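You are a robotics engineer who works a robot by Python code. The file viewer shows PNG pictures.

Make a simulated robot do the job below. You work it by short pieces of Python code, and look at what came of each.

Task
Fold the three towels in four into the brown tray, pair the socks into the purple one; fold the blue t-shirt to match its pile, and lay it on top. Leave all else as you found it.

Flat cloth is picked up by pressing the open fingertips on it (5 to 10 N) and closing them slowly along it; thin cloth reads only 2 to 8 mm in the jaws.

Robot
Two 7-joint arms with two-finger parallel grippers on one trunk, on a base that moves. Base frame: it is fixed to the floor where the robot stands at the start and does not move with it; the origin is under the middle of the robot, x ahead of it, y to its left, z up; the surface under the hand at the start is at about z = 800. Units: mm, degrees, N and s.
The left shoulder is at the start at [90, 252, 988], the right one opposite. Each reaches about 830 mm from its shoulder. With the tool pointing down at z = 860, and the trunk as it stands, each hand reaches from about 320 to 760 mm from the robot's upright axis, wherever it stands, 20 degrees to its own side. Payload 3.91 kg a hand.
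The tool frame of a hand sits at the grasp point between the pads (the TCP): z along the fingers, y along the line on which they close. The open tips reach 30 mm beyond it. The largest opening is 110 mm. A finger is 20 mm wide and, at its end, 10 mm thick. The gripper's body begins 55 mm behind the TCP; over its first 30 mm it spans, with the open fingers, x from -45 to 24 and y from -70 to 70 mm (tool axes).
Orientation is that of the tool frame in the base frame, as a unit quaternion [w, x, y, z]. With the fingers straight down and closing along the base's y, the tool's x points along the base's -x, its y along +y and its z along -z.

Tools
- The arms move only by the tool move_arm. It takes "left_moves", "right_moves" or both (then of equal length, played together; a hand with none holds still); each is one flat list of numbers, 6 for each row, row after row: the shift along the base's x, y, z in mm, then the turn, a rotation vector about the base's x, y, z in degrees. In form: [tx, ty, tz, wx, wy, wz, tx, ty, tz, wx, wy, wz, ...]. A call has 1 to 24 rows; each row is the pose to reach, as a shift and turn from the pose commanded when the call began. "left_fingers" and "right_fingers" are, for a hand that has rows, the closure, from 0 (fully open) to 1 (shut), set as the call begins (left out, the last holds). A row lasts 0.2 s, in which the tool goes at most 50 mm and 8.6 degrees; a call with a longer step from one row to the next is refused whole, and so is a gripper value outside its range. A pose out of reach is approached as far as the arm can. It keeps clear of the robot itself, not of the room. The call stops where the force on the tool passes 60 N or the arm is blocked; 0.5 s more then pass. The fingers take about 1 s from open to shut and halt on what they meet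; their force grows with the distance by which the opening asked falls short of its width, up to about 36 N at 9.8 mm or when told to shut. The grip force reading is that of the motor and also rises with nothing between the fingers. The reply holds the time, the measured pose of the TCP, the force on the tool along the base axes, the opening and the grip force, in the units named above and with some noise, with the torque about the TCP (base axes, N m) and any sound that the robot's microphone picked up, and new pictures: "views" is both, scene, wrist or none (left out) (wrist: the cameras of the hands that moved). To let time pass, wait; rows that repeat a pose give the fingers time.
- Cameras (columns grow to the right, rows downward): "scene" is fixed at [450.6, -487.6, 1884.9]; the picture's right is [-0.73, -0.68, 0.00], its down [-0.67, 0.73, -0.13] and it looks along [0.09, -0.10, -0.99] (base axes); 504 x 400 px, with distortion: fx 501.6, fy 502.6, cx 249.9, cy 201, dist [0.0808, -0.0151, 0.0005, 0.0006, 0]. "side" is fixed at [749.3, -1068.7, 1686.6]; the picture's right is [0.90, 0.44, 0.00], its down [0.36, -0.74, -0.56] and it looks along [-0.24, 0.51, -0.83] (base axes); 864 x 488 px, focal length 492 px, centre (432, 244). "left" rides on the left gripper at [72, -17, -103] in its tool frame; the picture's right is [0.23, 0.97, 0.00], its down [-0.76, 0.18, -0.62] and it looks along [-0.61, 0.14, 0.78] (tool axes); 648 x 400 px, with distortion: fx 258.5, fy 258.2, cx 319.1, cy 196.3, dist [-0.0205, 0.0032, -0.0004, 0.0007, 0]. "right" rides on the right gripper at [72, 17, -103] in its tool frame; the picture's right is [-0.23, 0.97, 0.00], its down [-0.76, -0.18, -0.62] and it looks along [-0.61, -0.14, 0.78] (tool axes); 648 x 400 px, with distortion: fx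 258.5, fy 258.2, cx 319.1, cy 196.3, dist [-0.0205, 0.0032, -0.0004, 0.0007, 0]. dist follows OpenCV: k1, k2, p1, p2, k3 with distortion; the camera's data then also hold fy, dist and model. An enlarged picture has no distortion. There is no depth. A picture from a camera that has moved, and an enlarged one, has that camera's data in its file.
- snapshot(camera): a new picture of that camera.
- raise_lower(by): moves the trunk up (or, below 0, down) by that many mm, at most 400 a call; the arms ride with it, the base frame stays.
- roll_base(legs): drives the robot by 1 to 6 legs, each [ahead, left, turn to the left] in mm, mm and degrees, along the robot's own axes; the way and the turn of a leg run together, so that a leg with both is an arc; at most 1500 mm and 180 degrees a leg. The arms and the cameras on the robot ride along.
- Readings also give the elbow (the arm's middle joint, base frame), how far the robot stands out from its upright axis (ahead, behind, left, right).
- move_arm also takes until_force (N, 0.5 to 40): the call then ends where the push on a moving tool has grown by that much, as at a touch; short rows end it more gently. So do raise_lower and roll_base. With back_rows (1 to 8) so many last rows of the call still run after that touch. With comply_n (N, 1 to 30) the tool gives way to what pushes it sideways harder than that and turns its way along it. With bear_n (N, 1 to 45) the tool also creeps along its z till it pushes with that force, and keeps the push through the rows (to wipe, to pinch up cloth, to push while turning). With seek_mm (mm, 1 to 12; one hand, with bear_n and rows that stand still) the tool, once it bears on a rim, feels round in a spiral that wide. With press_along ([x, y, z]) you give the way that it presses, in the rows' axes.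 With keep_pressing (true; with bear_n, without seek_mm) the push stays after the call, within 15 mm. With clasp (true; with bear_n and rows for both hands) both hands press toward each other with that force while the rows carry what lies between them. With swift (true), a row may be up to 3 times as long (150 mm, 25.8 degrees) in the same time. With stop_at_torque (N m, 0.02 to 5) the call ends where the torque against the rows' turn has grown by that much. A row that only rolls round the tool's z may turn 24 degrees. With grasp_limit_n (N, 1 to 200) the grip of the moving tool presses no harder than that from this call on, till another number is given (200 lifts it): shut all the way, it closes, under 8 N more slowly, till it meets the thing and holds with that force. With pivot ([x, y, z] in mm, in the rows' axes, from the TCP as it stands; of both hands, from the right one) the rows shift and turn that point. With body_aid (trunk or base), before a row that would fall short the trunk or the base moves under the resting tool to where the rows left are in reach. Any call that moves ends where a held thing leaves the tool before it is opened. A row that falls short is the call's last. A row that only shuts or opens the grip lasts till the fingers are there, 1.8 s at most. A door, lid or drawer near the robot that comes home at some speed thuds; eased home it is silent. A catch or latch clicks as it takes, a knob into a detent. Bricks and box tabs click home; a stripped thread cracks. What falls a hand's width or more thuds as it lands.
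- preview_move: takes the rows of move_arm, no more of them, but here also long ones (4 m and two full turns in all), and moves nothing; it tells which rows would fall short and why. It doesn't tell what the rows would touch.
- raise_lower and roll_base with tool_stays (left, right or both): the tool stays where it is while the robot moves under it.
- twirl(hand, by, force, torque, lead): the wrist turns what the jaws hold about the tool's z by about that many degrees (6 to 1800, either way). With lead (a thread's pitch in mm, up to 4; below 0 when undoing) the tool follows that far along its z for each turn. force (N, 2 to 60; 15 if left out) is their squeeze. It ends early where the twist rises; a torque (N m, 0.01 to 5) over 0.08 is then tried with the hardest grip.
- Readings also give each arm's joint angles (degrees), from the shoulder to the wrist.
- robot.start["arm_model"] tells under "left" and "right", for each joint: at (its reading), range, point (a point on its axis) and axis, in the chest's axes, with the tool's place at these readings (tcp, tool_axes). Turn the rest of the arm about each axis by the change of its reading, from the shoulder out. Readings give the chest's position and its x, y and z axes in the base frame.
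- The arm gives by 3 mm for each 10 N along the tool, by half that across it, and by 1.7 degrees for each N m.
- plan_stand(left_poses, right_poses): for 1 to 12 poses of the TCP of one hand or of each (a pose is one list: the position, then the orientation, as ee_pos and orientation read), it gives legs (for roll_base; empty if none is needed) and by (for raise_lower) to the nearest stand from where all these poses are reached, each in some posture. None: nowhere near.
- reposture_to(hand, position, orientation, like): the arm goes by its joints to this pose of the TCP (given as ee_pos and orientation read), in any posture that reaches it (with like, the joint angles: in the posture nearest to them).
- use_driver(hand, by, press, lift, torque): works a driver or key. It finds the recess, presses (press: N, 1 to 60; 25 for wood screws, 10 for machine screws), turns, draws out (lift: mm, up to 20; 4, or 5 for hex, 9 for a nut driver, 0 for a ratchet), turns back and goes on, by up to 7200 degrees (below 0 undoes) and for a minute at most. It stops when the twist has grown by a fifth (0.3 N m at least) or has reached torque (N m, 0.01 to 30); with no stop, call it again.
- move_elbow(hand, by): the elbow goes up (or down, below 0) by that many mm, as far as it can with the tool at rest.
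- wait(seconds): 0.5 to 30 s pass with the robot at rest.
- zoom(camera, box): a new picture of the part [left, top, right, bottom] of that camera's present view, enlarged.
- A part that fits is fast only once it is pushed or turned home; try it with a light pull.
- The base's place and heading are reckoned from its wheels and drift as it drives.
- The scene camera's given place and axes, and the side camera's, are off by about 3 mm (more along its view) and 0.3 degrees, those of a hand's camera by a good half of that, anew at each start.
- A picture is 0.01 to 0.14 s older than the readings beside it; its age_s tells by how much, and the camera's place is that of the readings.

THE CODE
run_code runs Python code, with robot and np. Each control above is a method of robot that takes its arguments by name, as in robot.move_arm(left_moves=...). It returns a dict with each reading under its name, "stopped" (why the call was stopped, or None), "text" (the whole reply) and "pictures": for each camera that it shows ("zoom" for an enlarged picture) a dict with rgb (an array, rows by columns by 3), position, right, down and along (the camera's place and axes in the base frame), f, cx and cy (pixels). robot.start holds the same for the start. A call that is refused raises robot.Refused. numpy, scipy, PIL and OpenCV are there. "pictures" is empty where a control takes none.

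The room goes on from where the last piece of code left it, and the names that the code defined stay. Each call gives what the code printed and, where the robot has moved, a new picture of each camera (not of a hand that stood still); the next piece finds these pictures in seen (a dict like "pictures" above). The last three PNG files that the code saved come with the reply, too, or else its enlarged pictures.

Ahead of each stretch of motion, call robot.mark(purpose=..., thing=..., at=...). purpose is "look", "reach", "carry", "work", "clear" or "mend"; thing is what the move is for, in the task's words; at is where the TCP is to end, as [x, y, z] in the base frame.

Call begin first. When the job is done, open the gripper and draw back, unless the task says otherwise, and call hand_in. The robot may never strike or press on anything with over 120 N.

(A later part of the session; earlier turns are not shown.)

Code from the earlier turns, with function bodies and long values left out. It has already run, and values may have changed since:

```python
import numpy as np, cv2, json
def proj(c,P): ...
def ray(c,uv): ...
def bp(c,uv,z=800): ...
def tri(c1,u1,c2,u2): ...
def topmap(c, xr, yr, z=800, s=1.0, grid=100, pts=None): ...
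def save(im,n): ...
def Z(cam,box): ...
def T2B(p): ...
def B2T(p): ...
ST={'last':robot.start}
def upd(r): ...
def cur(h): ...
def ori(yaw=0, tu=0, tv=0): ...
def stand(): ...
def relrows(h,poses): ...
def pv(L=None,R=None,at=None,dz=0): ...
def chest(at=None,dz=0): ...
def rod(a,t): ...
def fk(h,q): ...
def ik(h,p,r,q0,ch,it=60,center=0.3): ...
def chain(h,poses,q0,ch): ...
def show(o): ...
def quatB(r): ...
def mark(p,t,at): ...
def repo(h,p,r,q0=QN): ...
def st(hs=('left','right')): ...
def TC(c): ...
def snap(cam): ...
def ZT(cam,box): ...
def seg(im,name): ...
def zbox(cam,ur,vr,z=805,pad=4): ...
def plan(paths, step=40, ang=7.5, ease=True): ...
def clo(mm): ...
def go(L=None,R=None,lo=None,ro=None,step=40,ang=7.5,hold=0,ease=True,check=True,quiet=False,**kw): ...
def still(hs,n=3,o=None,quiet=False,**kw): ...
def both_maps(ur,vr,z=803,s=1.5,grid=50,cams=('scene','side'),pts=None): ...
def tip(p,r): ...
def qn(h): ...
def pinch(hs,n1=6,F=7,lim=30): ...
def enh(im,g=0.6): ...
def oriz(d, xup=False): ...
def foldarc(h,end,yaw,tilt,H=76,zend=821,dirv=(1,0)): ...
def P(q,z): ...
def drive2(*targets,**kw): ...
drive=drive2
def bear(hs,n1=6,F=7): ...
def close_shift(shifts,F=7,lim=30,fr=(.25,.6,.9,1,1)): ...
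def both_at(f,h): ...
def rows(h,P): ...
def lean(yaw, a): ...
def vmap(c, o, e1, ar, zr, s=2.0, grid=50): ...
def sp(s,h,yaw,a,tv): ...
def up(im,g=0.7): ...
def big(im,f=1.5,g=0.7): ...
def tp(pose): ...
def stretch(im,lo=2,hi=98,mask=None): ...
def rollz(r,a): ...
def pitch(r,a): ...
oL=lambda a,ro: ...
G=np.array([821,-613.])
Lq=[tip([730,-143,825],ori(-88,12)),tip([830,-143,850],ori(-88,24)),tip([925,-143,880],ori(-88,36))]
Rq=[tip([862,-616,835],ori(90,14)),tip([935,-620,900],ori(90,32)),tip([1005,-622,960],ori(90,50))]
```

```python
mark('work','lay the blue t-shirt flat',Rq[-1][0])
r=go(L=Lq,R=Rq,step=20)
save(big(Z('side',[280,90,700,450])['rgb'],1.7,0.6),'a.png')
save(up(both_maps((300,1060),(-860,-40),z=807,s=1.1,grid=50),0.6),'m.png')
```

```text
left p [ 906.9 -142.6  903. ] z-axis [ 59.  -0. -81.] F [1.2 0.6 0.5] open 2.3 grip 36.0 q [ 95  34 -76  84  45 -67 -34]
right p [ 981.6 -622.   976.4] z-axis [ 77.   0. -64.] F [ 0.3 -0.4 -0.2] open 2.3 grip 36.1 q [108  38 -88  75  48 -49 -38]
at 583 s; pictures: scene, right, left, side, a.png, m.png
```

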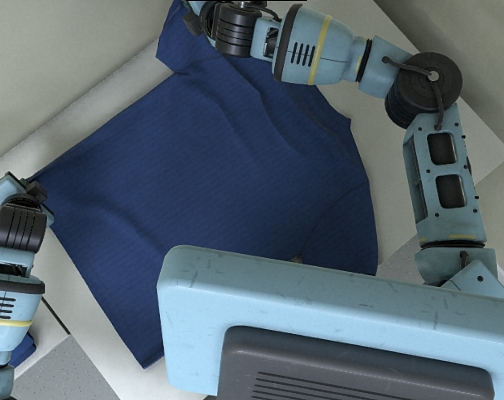

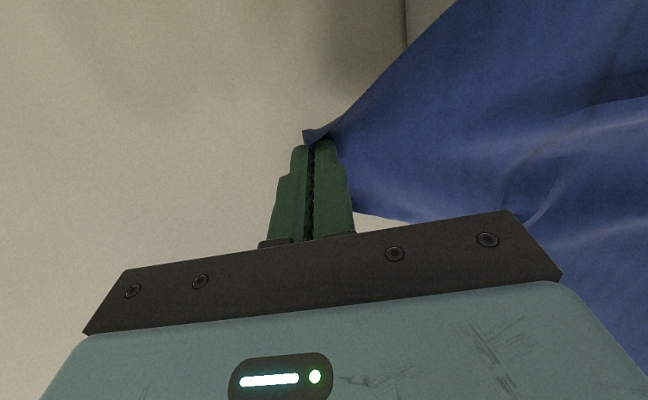

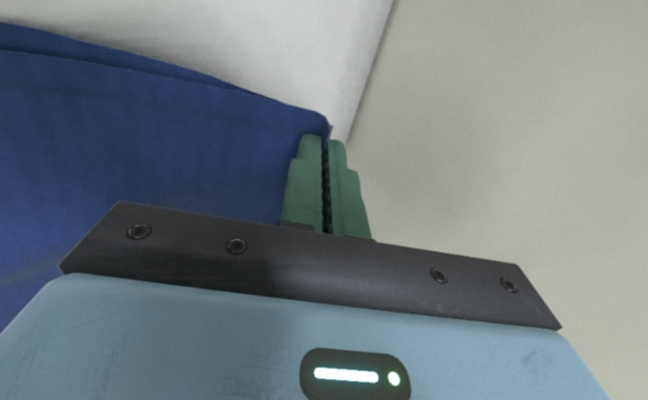

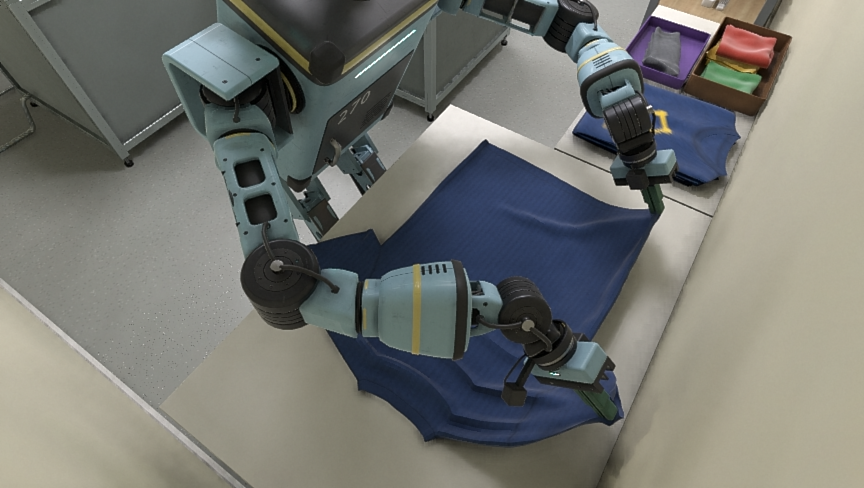

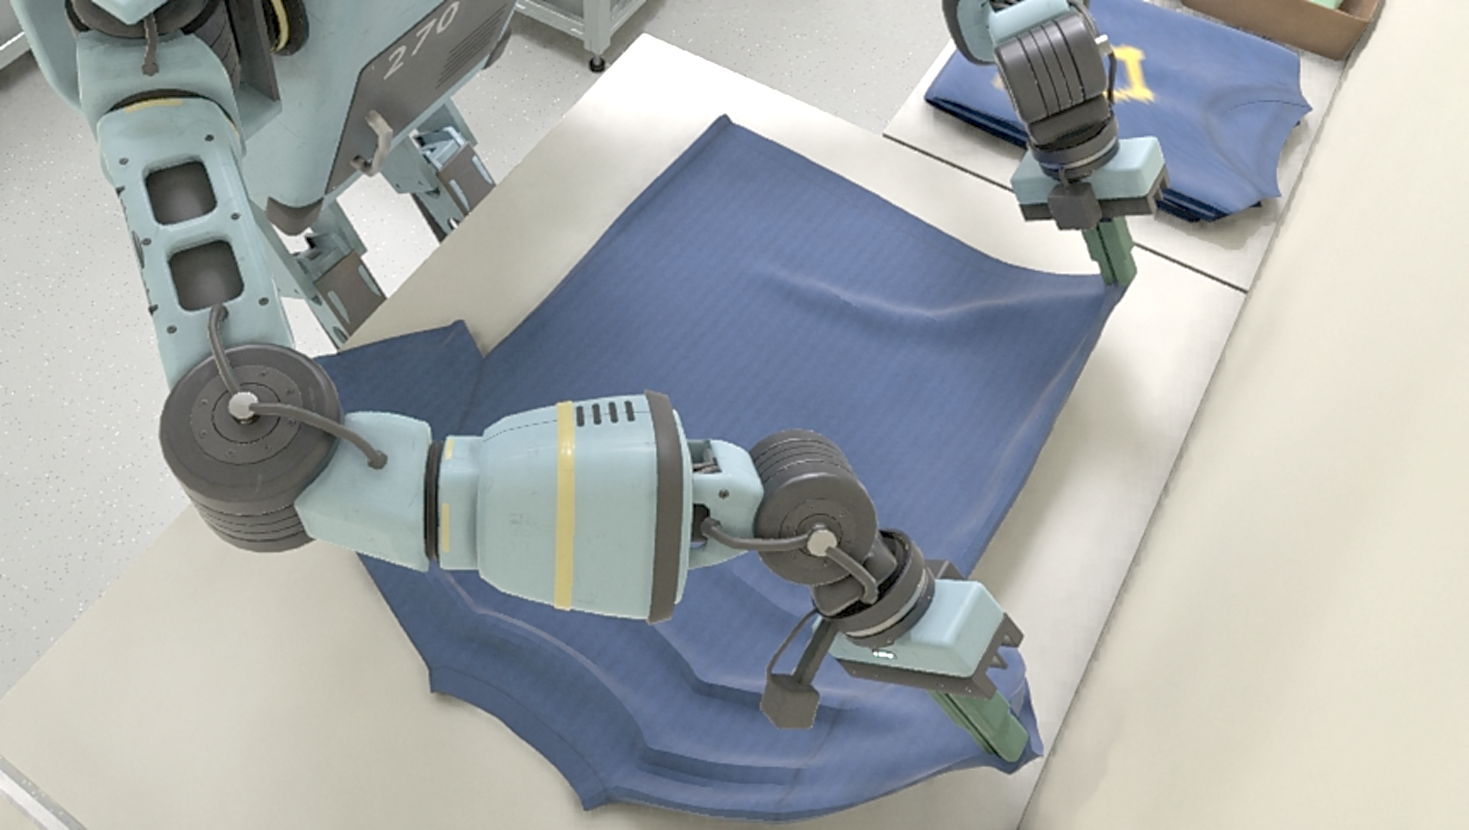

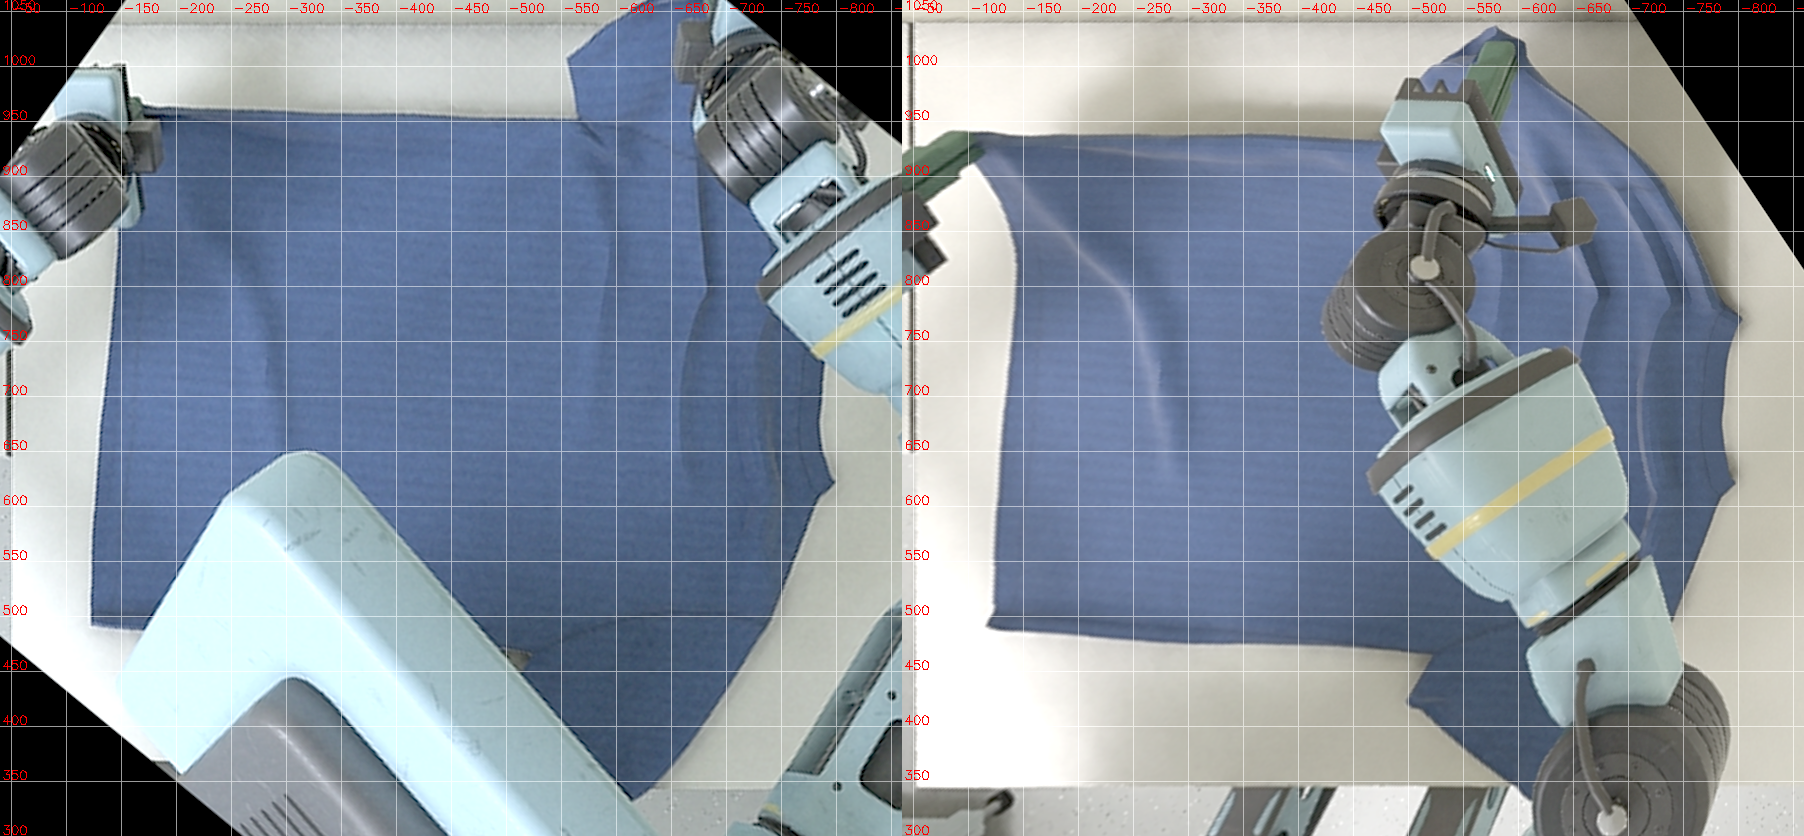

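```python
Lq=[tip([893,-142,882],ori(-88,35)),tip([858,-141,870],ori(-88,34)),tip([822,-140,851],ori(-88,33)),tip([799,-139,829],ori(-88,32)),tip([791,-138,818],ori(-88,32))]
Rq=[tip([940,-619,988],ori(90,46)),tip([850,-615,990],ori(90,41)),tip([755,-611,945],ori(90,37)),tip([683,-607,868],ori(90,35)),tip([655,-605,822],ori(90,35))]
mark('work','fold the far side of the blue t-shirt',Rq[-1][0])
r=go(L=Lq,R=Rq,step=24)
save(big(Z('side',[280,90,700,450])['rgb'],1.7,0.6),'a.png')
save(up(both_maps((300,1060),(-860,-40),z=809,s=1.1,grid=50),0.6),'m.png')
```

```text
left p [ 775.6 -138.5  843.1] z-axis [ 53.   0. -85.] F [1.7 0.2 1. ] open 2.3 grip 36.1 q [ 86  46 -80 111  37 -74 -19]
right p [ 638.2 -605.5  846.2] z-axis [ 57.  -0. -82.] F [ 0.7 -0.5  0. ] open 1.9 grip 35.9 q [  92   66 -100  139   23  -73   -2]
at 588 s; pictures: scene, right, left, side, a.png, m.png
```

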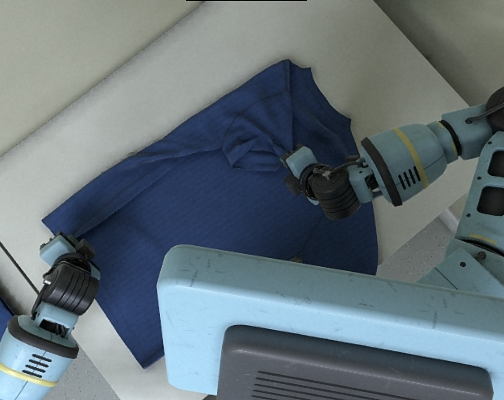

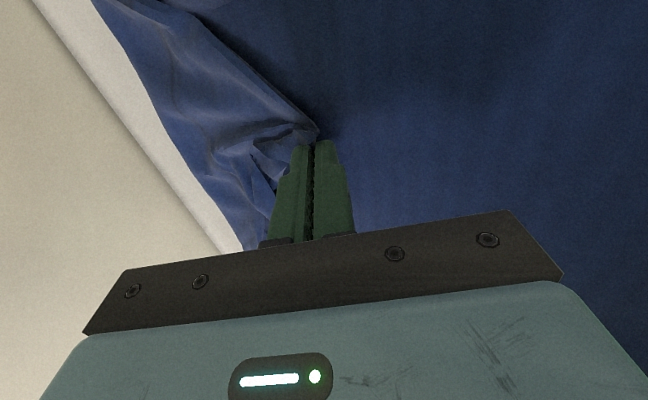

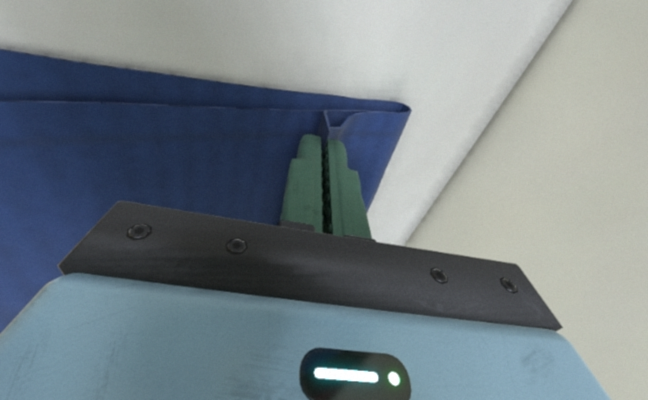

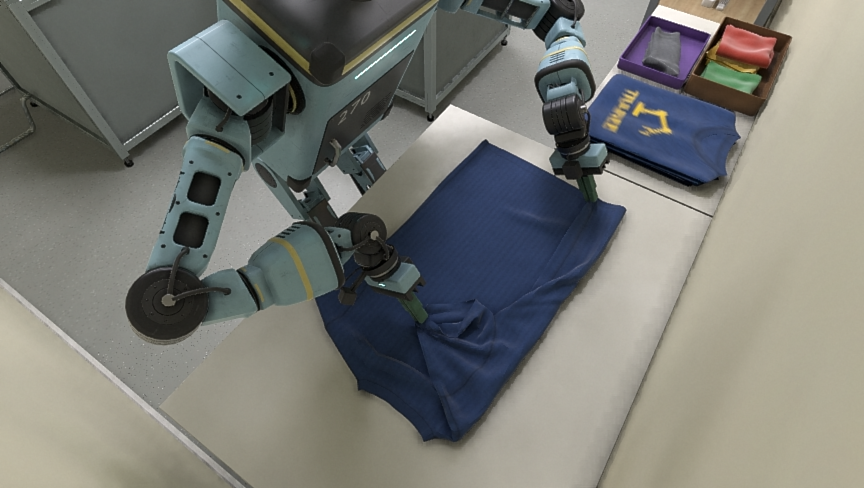

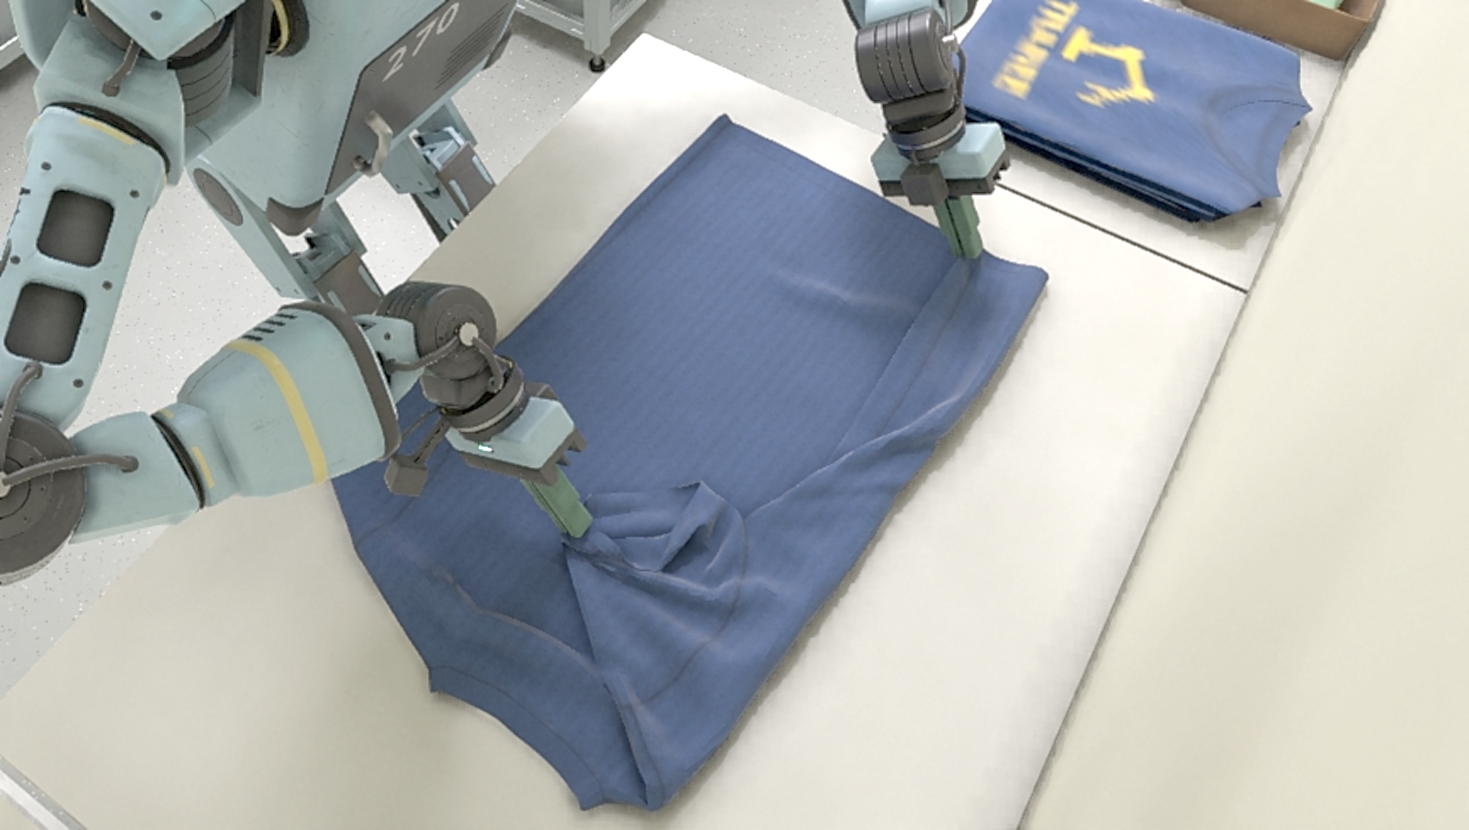

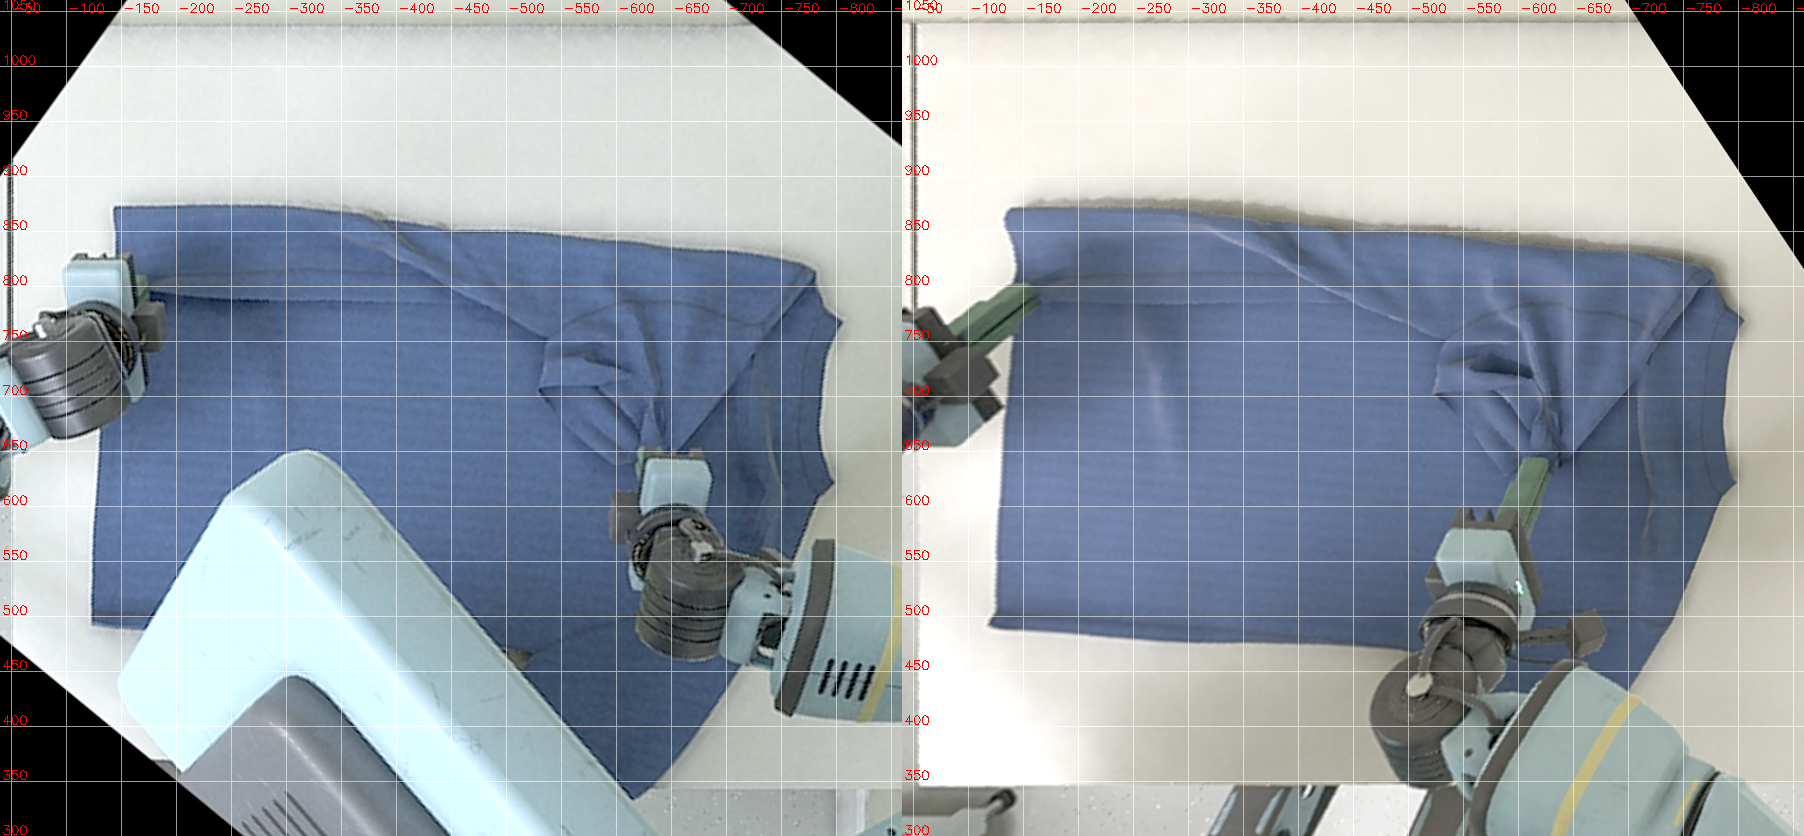

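```python
Lq=[tip([806,-133,850],ori(-88,32)),tip([822,-131,868],ori(-88,32)),tip([792,-131,842],ori(-88,32)),tip([778,-134,819],ori(-88,32))]
Rq=[tip([695,-617,895],ori(90,35)),tip([770,-624,958],ori(90,37)),tip([700,-622,885],ori(90,35)),tip([664,-612,823],ori(90,35))]
print([round(np.linalg.norm(tp(a)-tp(b))) for a,b in zip(Lq,Rq)])
mark('work','fold the far side of the blue t-shirt',Rq[-1][0])
r=go(L=Lq[:2],R=Rq[:2],step=22)
save(big(Z('side',[300,110,700,450])['rgb'],1.7,0.6),'a.png')
```

```text
[499, 504, 501, 492]
left p [ 805.9 -130.9  893.7] z-axis [ 53.  -0. -85.] F [ 1.4 -0.2  0.6] open 2.3 grip 36.2 q [ 92  46 -78 108  45 -75 -24]
right p [ 752.4 -623.7  982.2] z-axis [ 60.   0. -80.] F [ 0.4 -0.6  0.1] open 1.9 grip 35.9 q [112  64 -90 126  53 -72 -21]
at 590 s; pictures: scene, right, left, side, a.png
```

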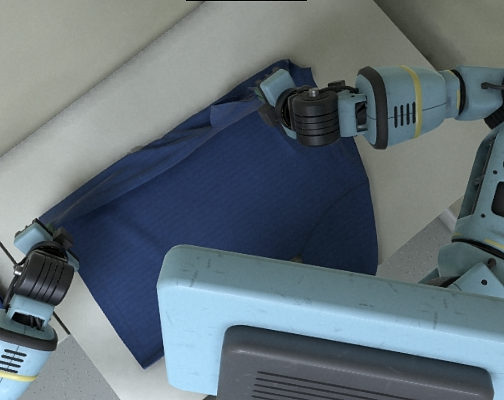

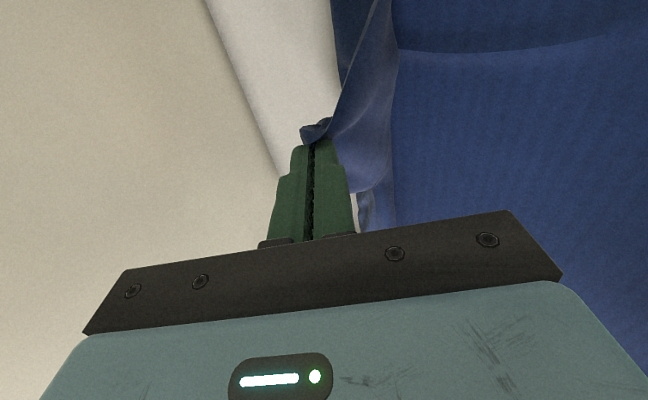

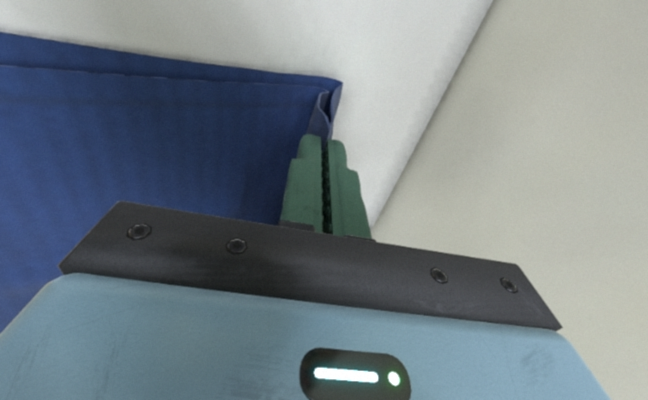

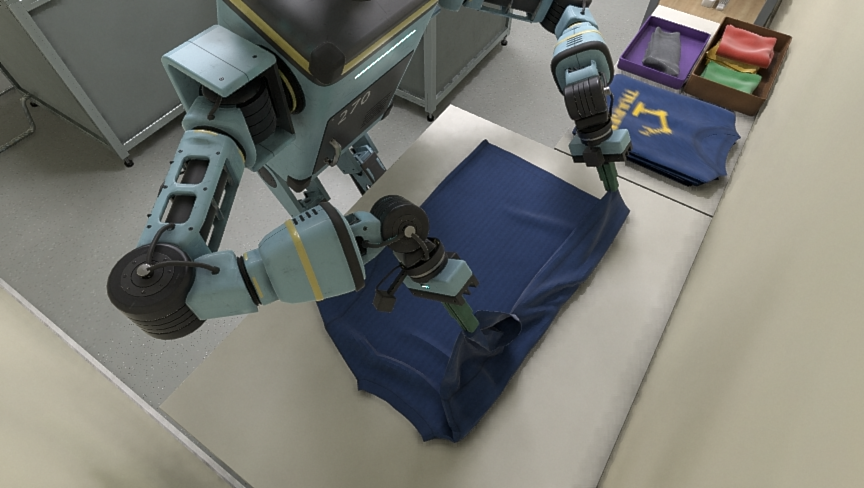

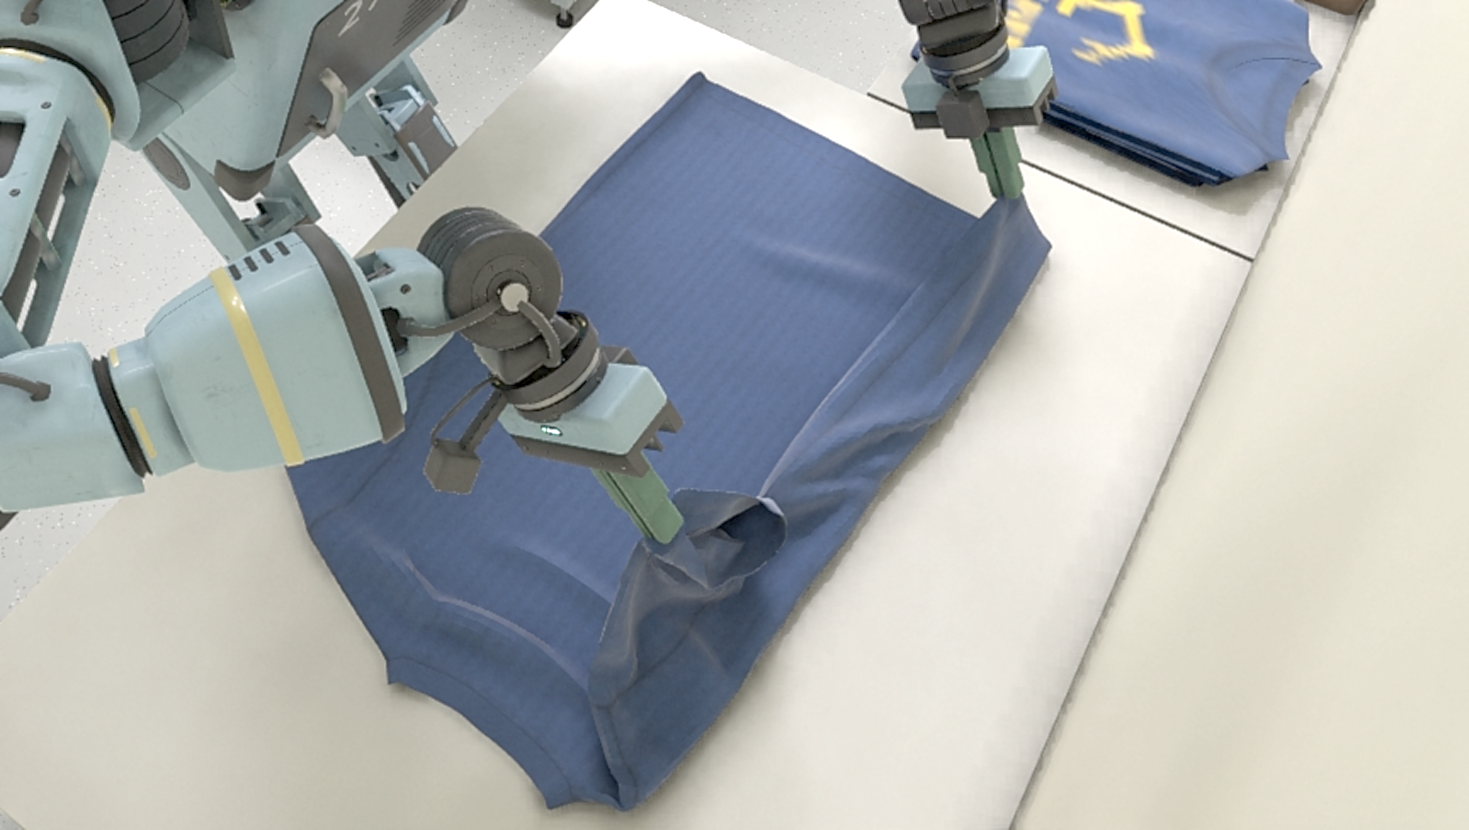

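```python
r=go(L=[tip([828,-128,872],ori(-88,32))],R=[tip([790,-648,975],ori(90,38))],step=12)
save(big(Z('side',[300,110,700,450])['rgb'],1.7,0.6),'a.png')
```

```text
left p [ 811.9 -128.2  897.6] z-axis [ 53.   1. -85.] F [1.7 0.  1. ] open 2.3 grip 35.8 q [ 93  45 -78 106  46 -75 -25]
right p [ 771.4 -648.1  998.7] z-axis [ 61.  -0. -79.] F [ 0.4 -0.2 -0.2] open 1.9 grip 35.6 q [113  65 -89 122  56 -70 -27]
at 592 s; pictures: scene, right, left, side, a.png
```

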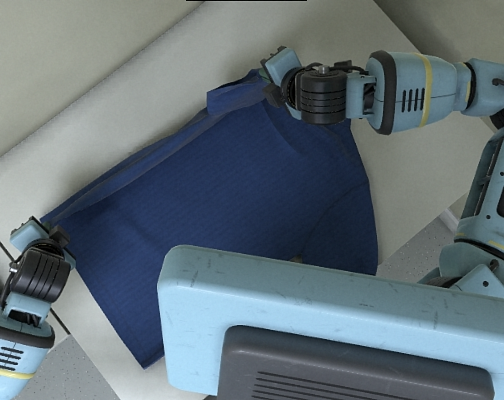

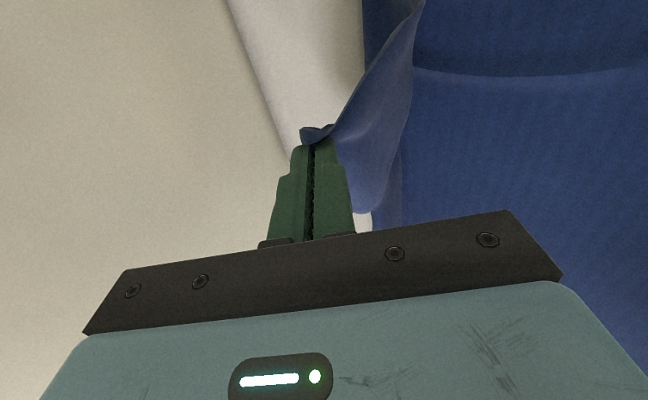

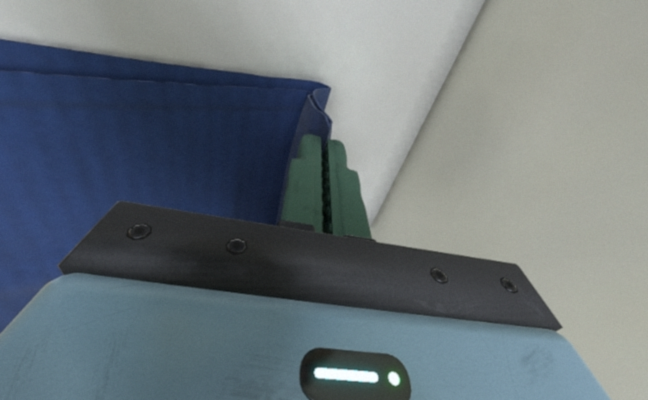

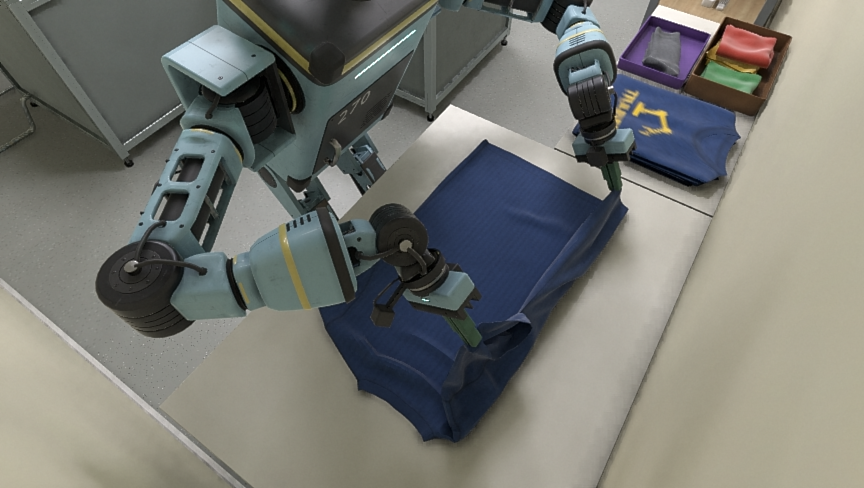

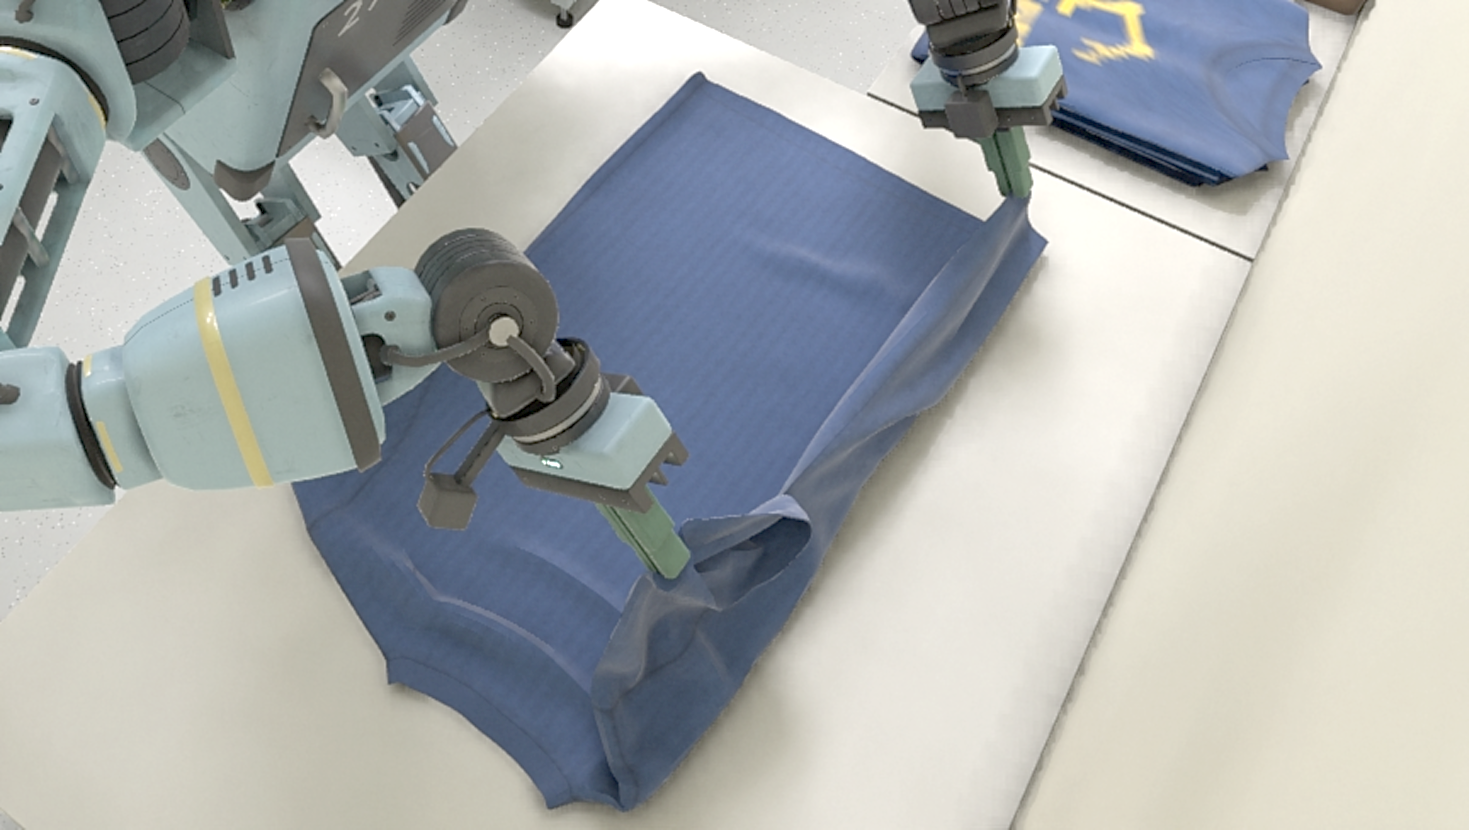

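```python
Lq=[tip([800,-129,851],ori(-88,32)),tip([786,-131,832],ori(-88,32)),tip([780,-134,819],ori(-88,32))]
Rq=[tip([722,-641,908],ori(90,36)),tip([682,-630,852],ori(90,35)),tip([664,-617,823],ori(90,35))]
r=go(L=Lq,R=Rq,step=20)
save(big(Z('side',[300,110,700,450])['rgb'],1.7,0.6),'a.png')
save(up(both_maps((440,940),(-860,-80),z=809,s=1.15,grid=50),0.6),'m.png')
```

```text
left p [ 764.4 -134.   844.3] z-axis [ 53.  -0. -85.] F [1.3 0.3 0.9] open 2.3 grip 36.2 q [ 85  48 -80 114  37 -74 -18]
right p [ 646.7 -616.7  847.2] z-axis [ 58.   0. -82.] F [ 0.5 -0.4  0.4] open 1.9 grip 36.3 q [  93   68 -101  138   24  -70   -4]
at 596 s; pictures: scene, right, left, side, a.png, m.png
```

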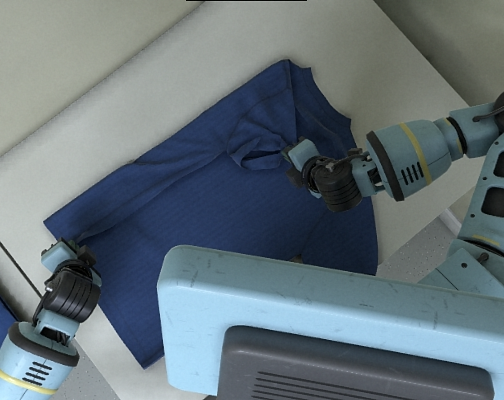

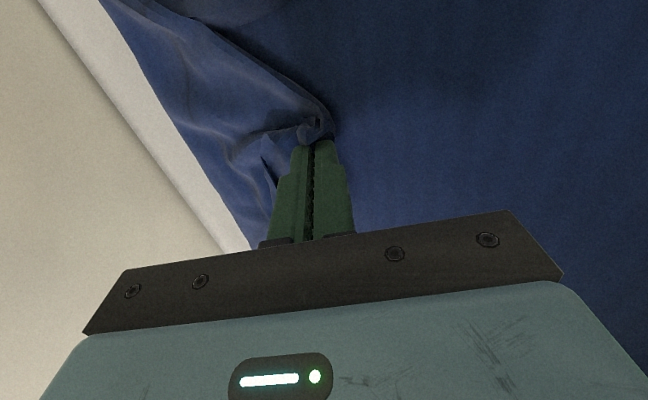

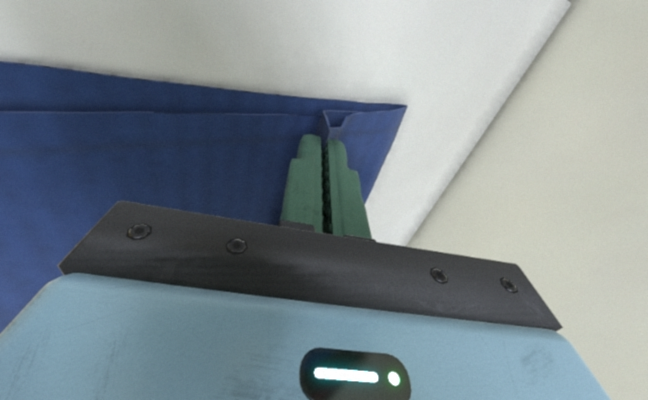

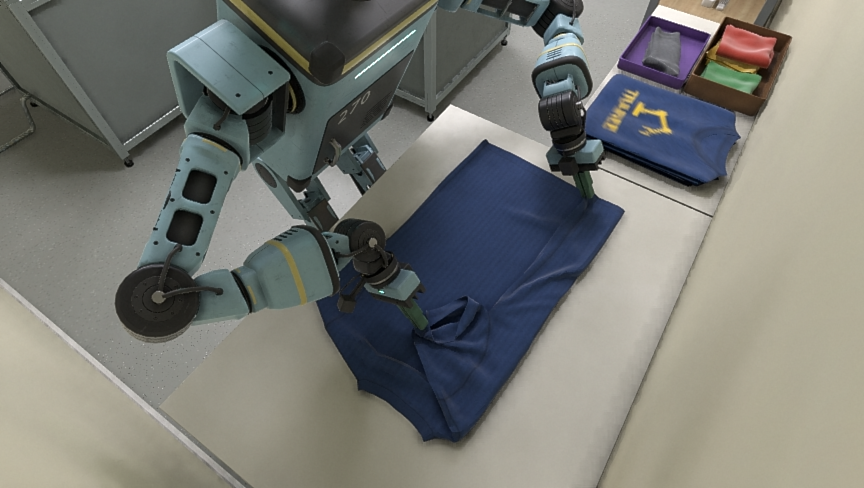

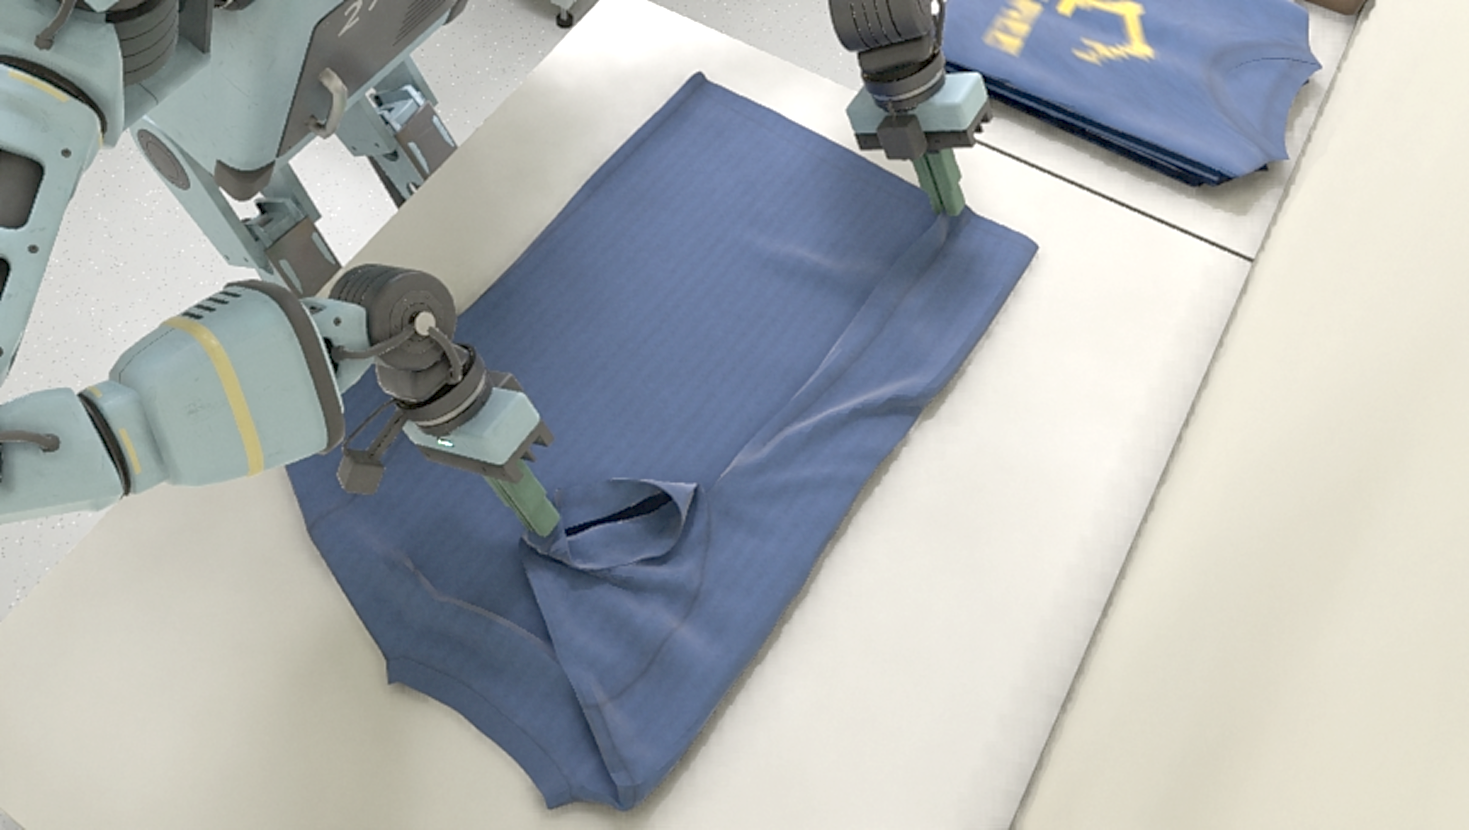

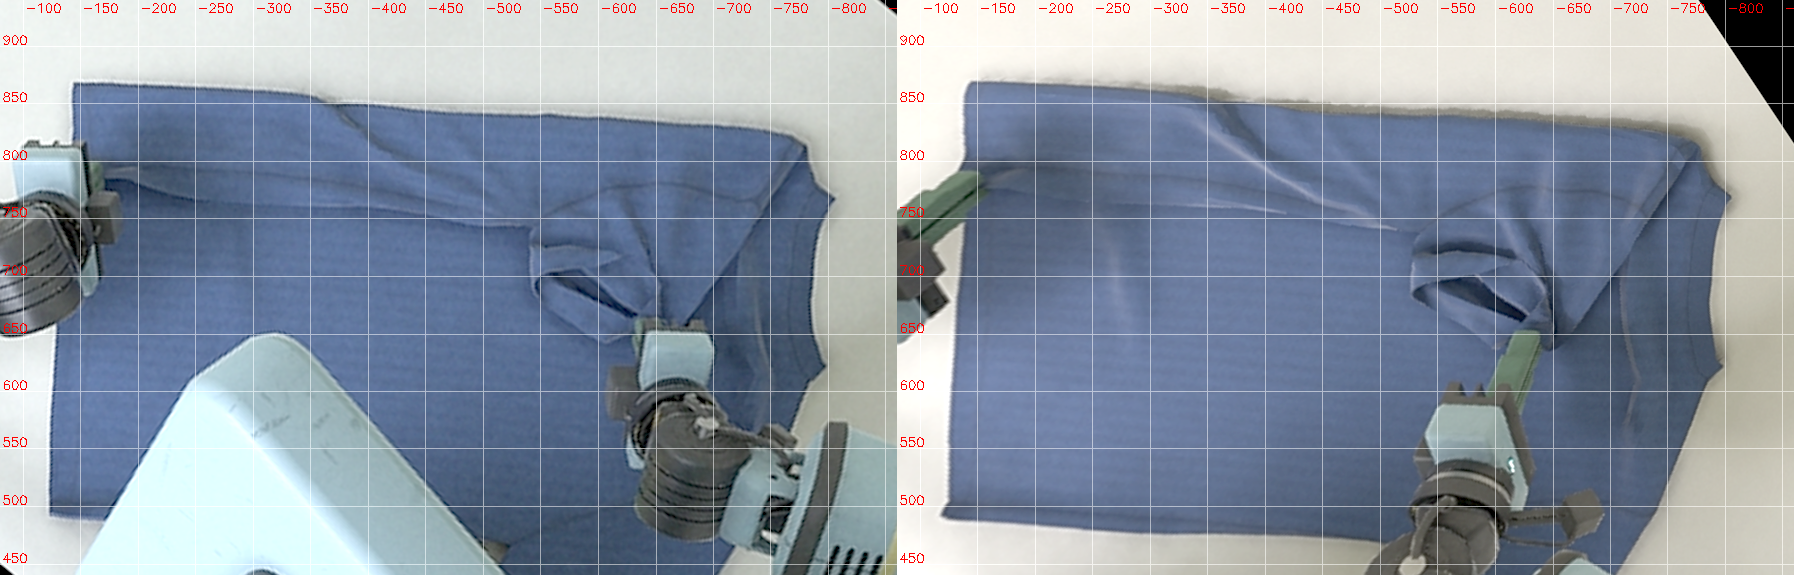

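```python
mark('clear','the far side of the blue t-shirt',[600,-612,900])
Ls=[tip([780,-134,818],ori(-88,27)),tip([778,-134,816],ori(-88,19)),tip([770,-134,813],ori(-88,11)),tip([752,-134,811],ori(-88,4)),tip([730,-134,811],ori(-88,0)),tip([708,-134,813],ori(-88,0)),tip([695,-134,832],ori(-88,0))]
Rs=[tip([664,-617,822],ori(90,28)),tip([662,-617,820],ori(90,20)),tip([654,-615,817],ori(90,12)),tip([636,-612,814],ori(90,5)),tip([614,-608,813],ori(90,0)),tip([592,-605,815],ori(90,0)),tip([580,-605,834],ori(90,0))]
r=upd(robot.move_arm(left_moves=relrows('left',Ls),right_moves=relrows('right',Rs),left_fingers=clo(22),right_fingers=clo(22))); print(r['stopped'])
mark('reach','the near side of the blue t-shirt',[400,-590,831])
go(L=[([650,-128,915],ori(-88,0))],R=[([560,-600,915],ori(90,0))],lo=38,ro=40)
r=drive((115,-350,0)); st()
save(up(both_maps((300,940),(-860,-80),z=808,s=1.15,grid=50),0.6),'m.png')
save(up(np.hstack([topmap(snap('left'),(420,600),(-240,-60),z=803,s=3.5,grid=20),topmap(snap('right'),(320,500),(-720,-460),z=803,s=3.5,grid=20)]),0.6),'m2.png')
```

```text
None
left p [ 649.6 -127.9  915.8] z-axis [   0.    0. -100.] F [1.3 0.6 0.5] open 38.4 grip 0.1 q [ 94  51 -74 122  78 -96 -19]
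right p [ 560.2 -600.   915.2] z-axis [   0.   -0. -100.] F [ 0.1 -0.3  0.1] open 39.9 grip 0.1 q [107  66 -93 141  80 -87 -14]
drive [[-118.   -2.   -0.]] None -> stand [ 115.2 -352.9   -0.1]
left p [ 532.  -131.9  916.2] z-axis [   0.    0. -100.] F [1.3 0.5 0.5] open 38.4 grip 0.1 q [ 94  51 -74 122  78 -97 -19]
right p [ 441.1 -603.5  915.4] z-axis [   0.   -0. -100.] F [ 0.1 -0.2  0.2] open 39.9 grip 0.0 q [107  66 -93 141  80 -87 -14]
at 600 s; pictures: scene, right, left, side, m.png, m2.png
```

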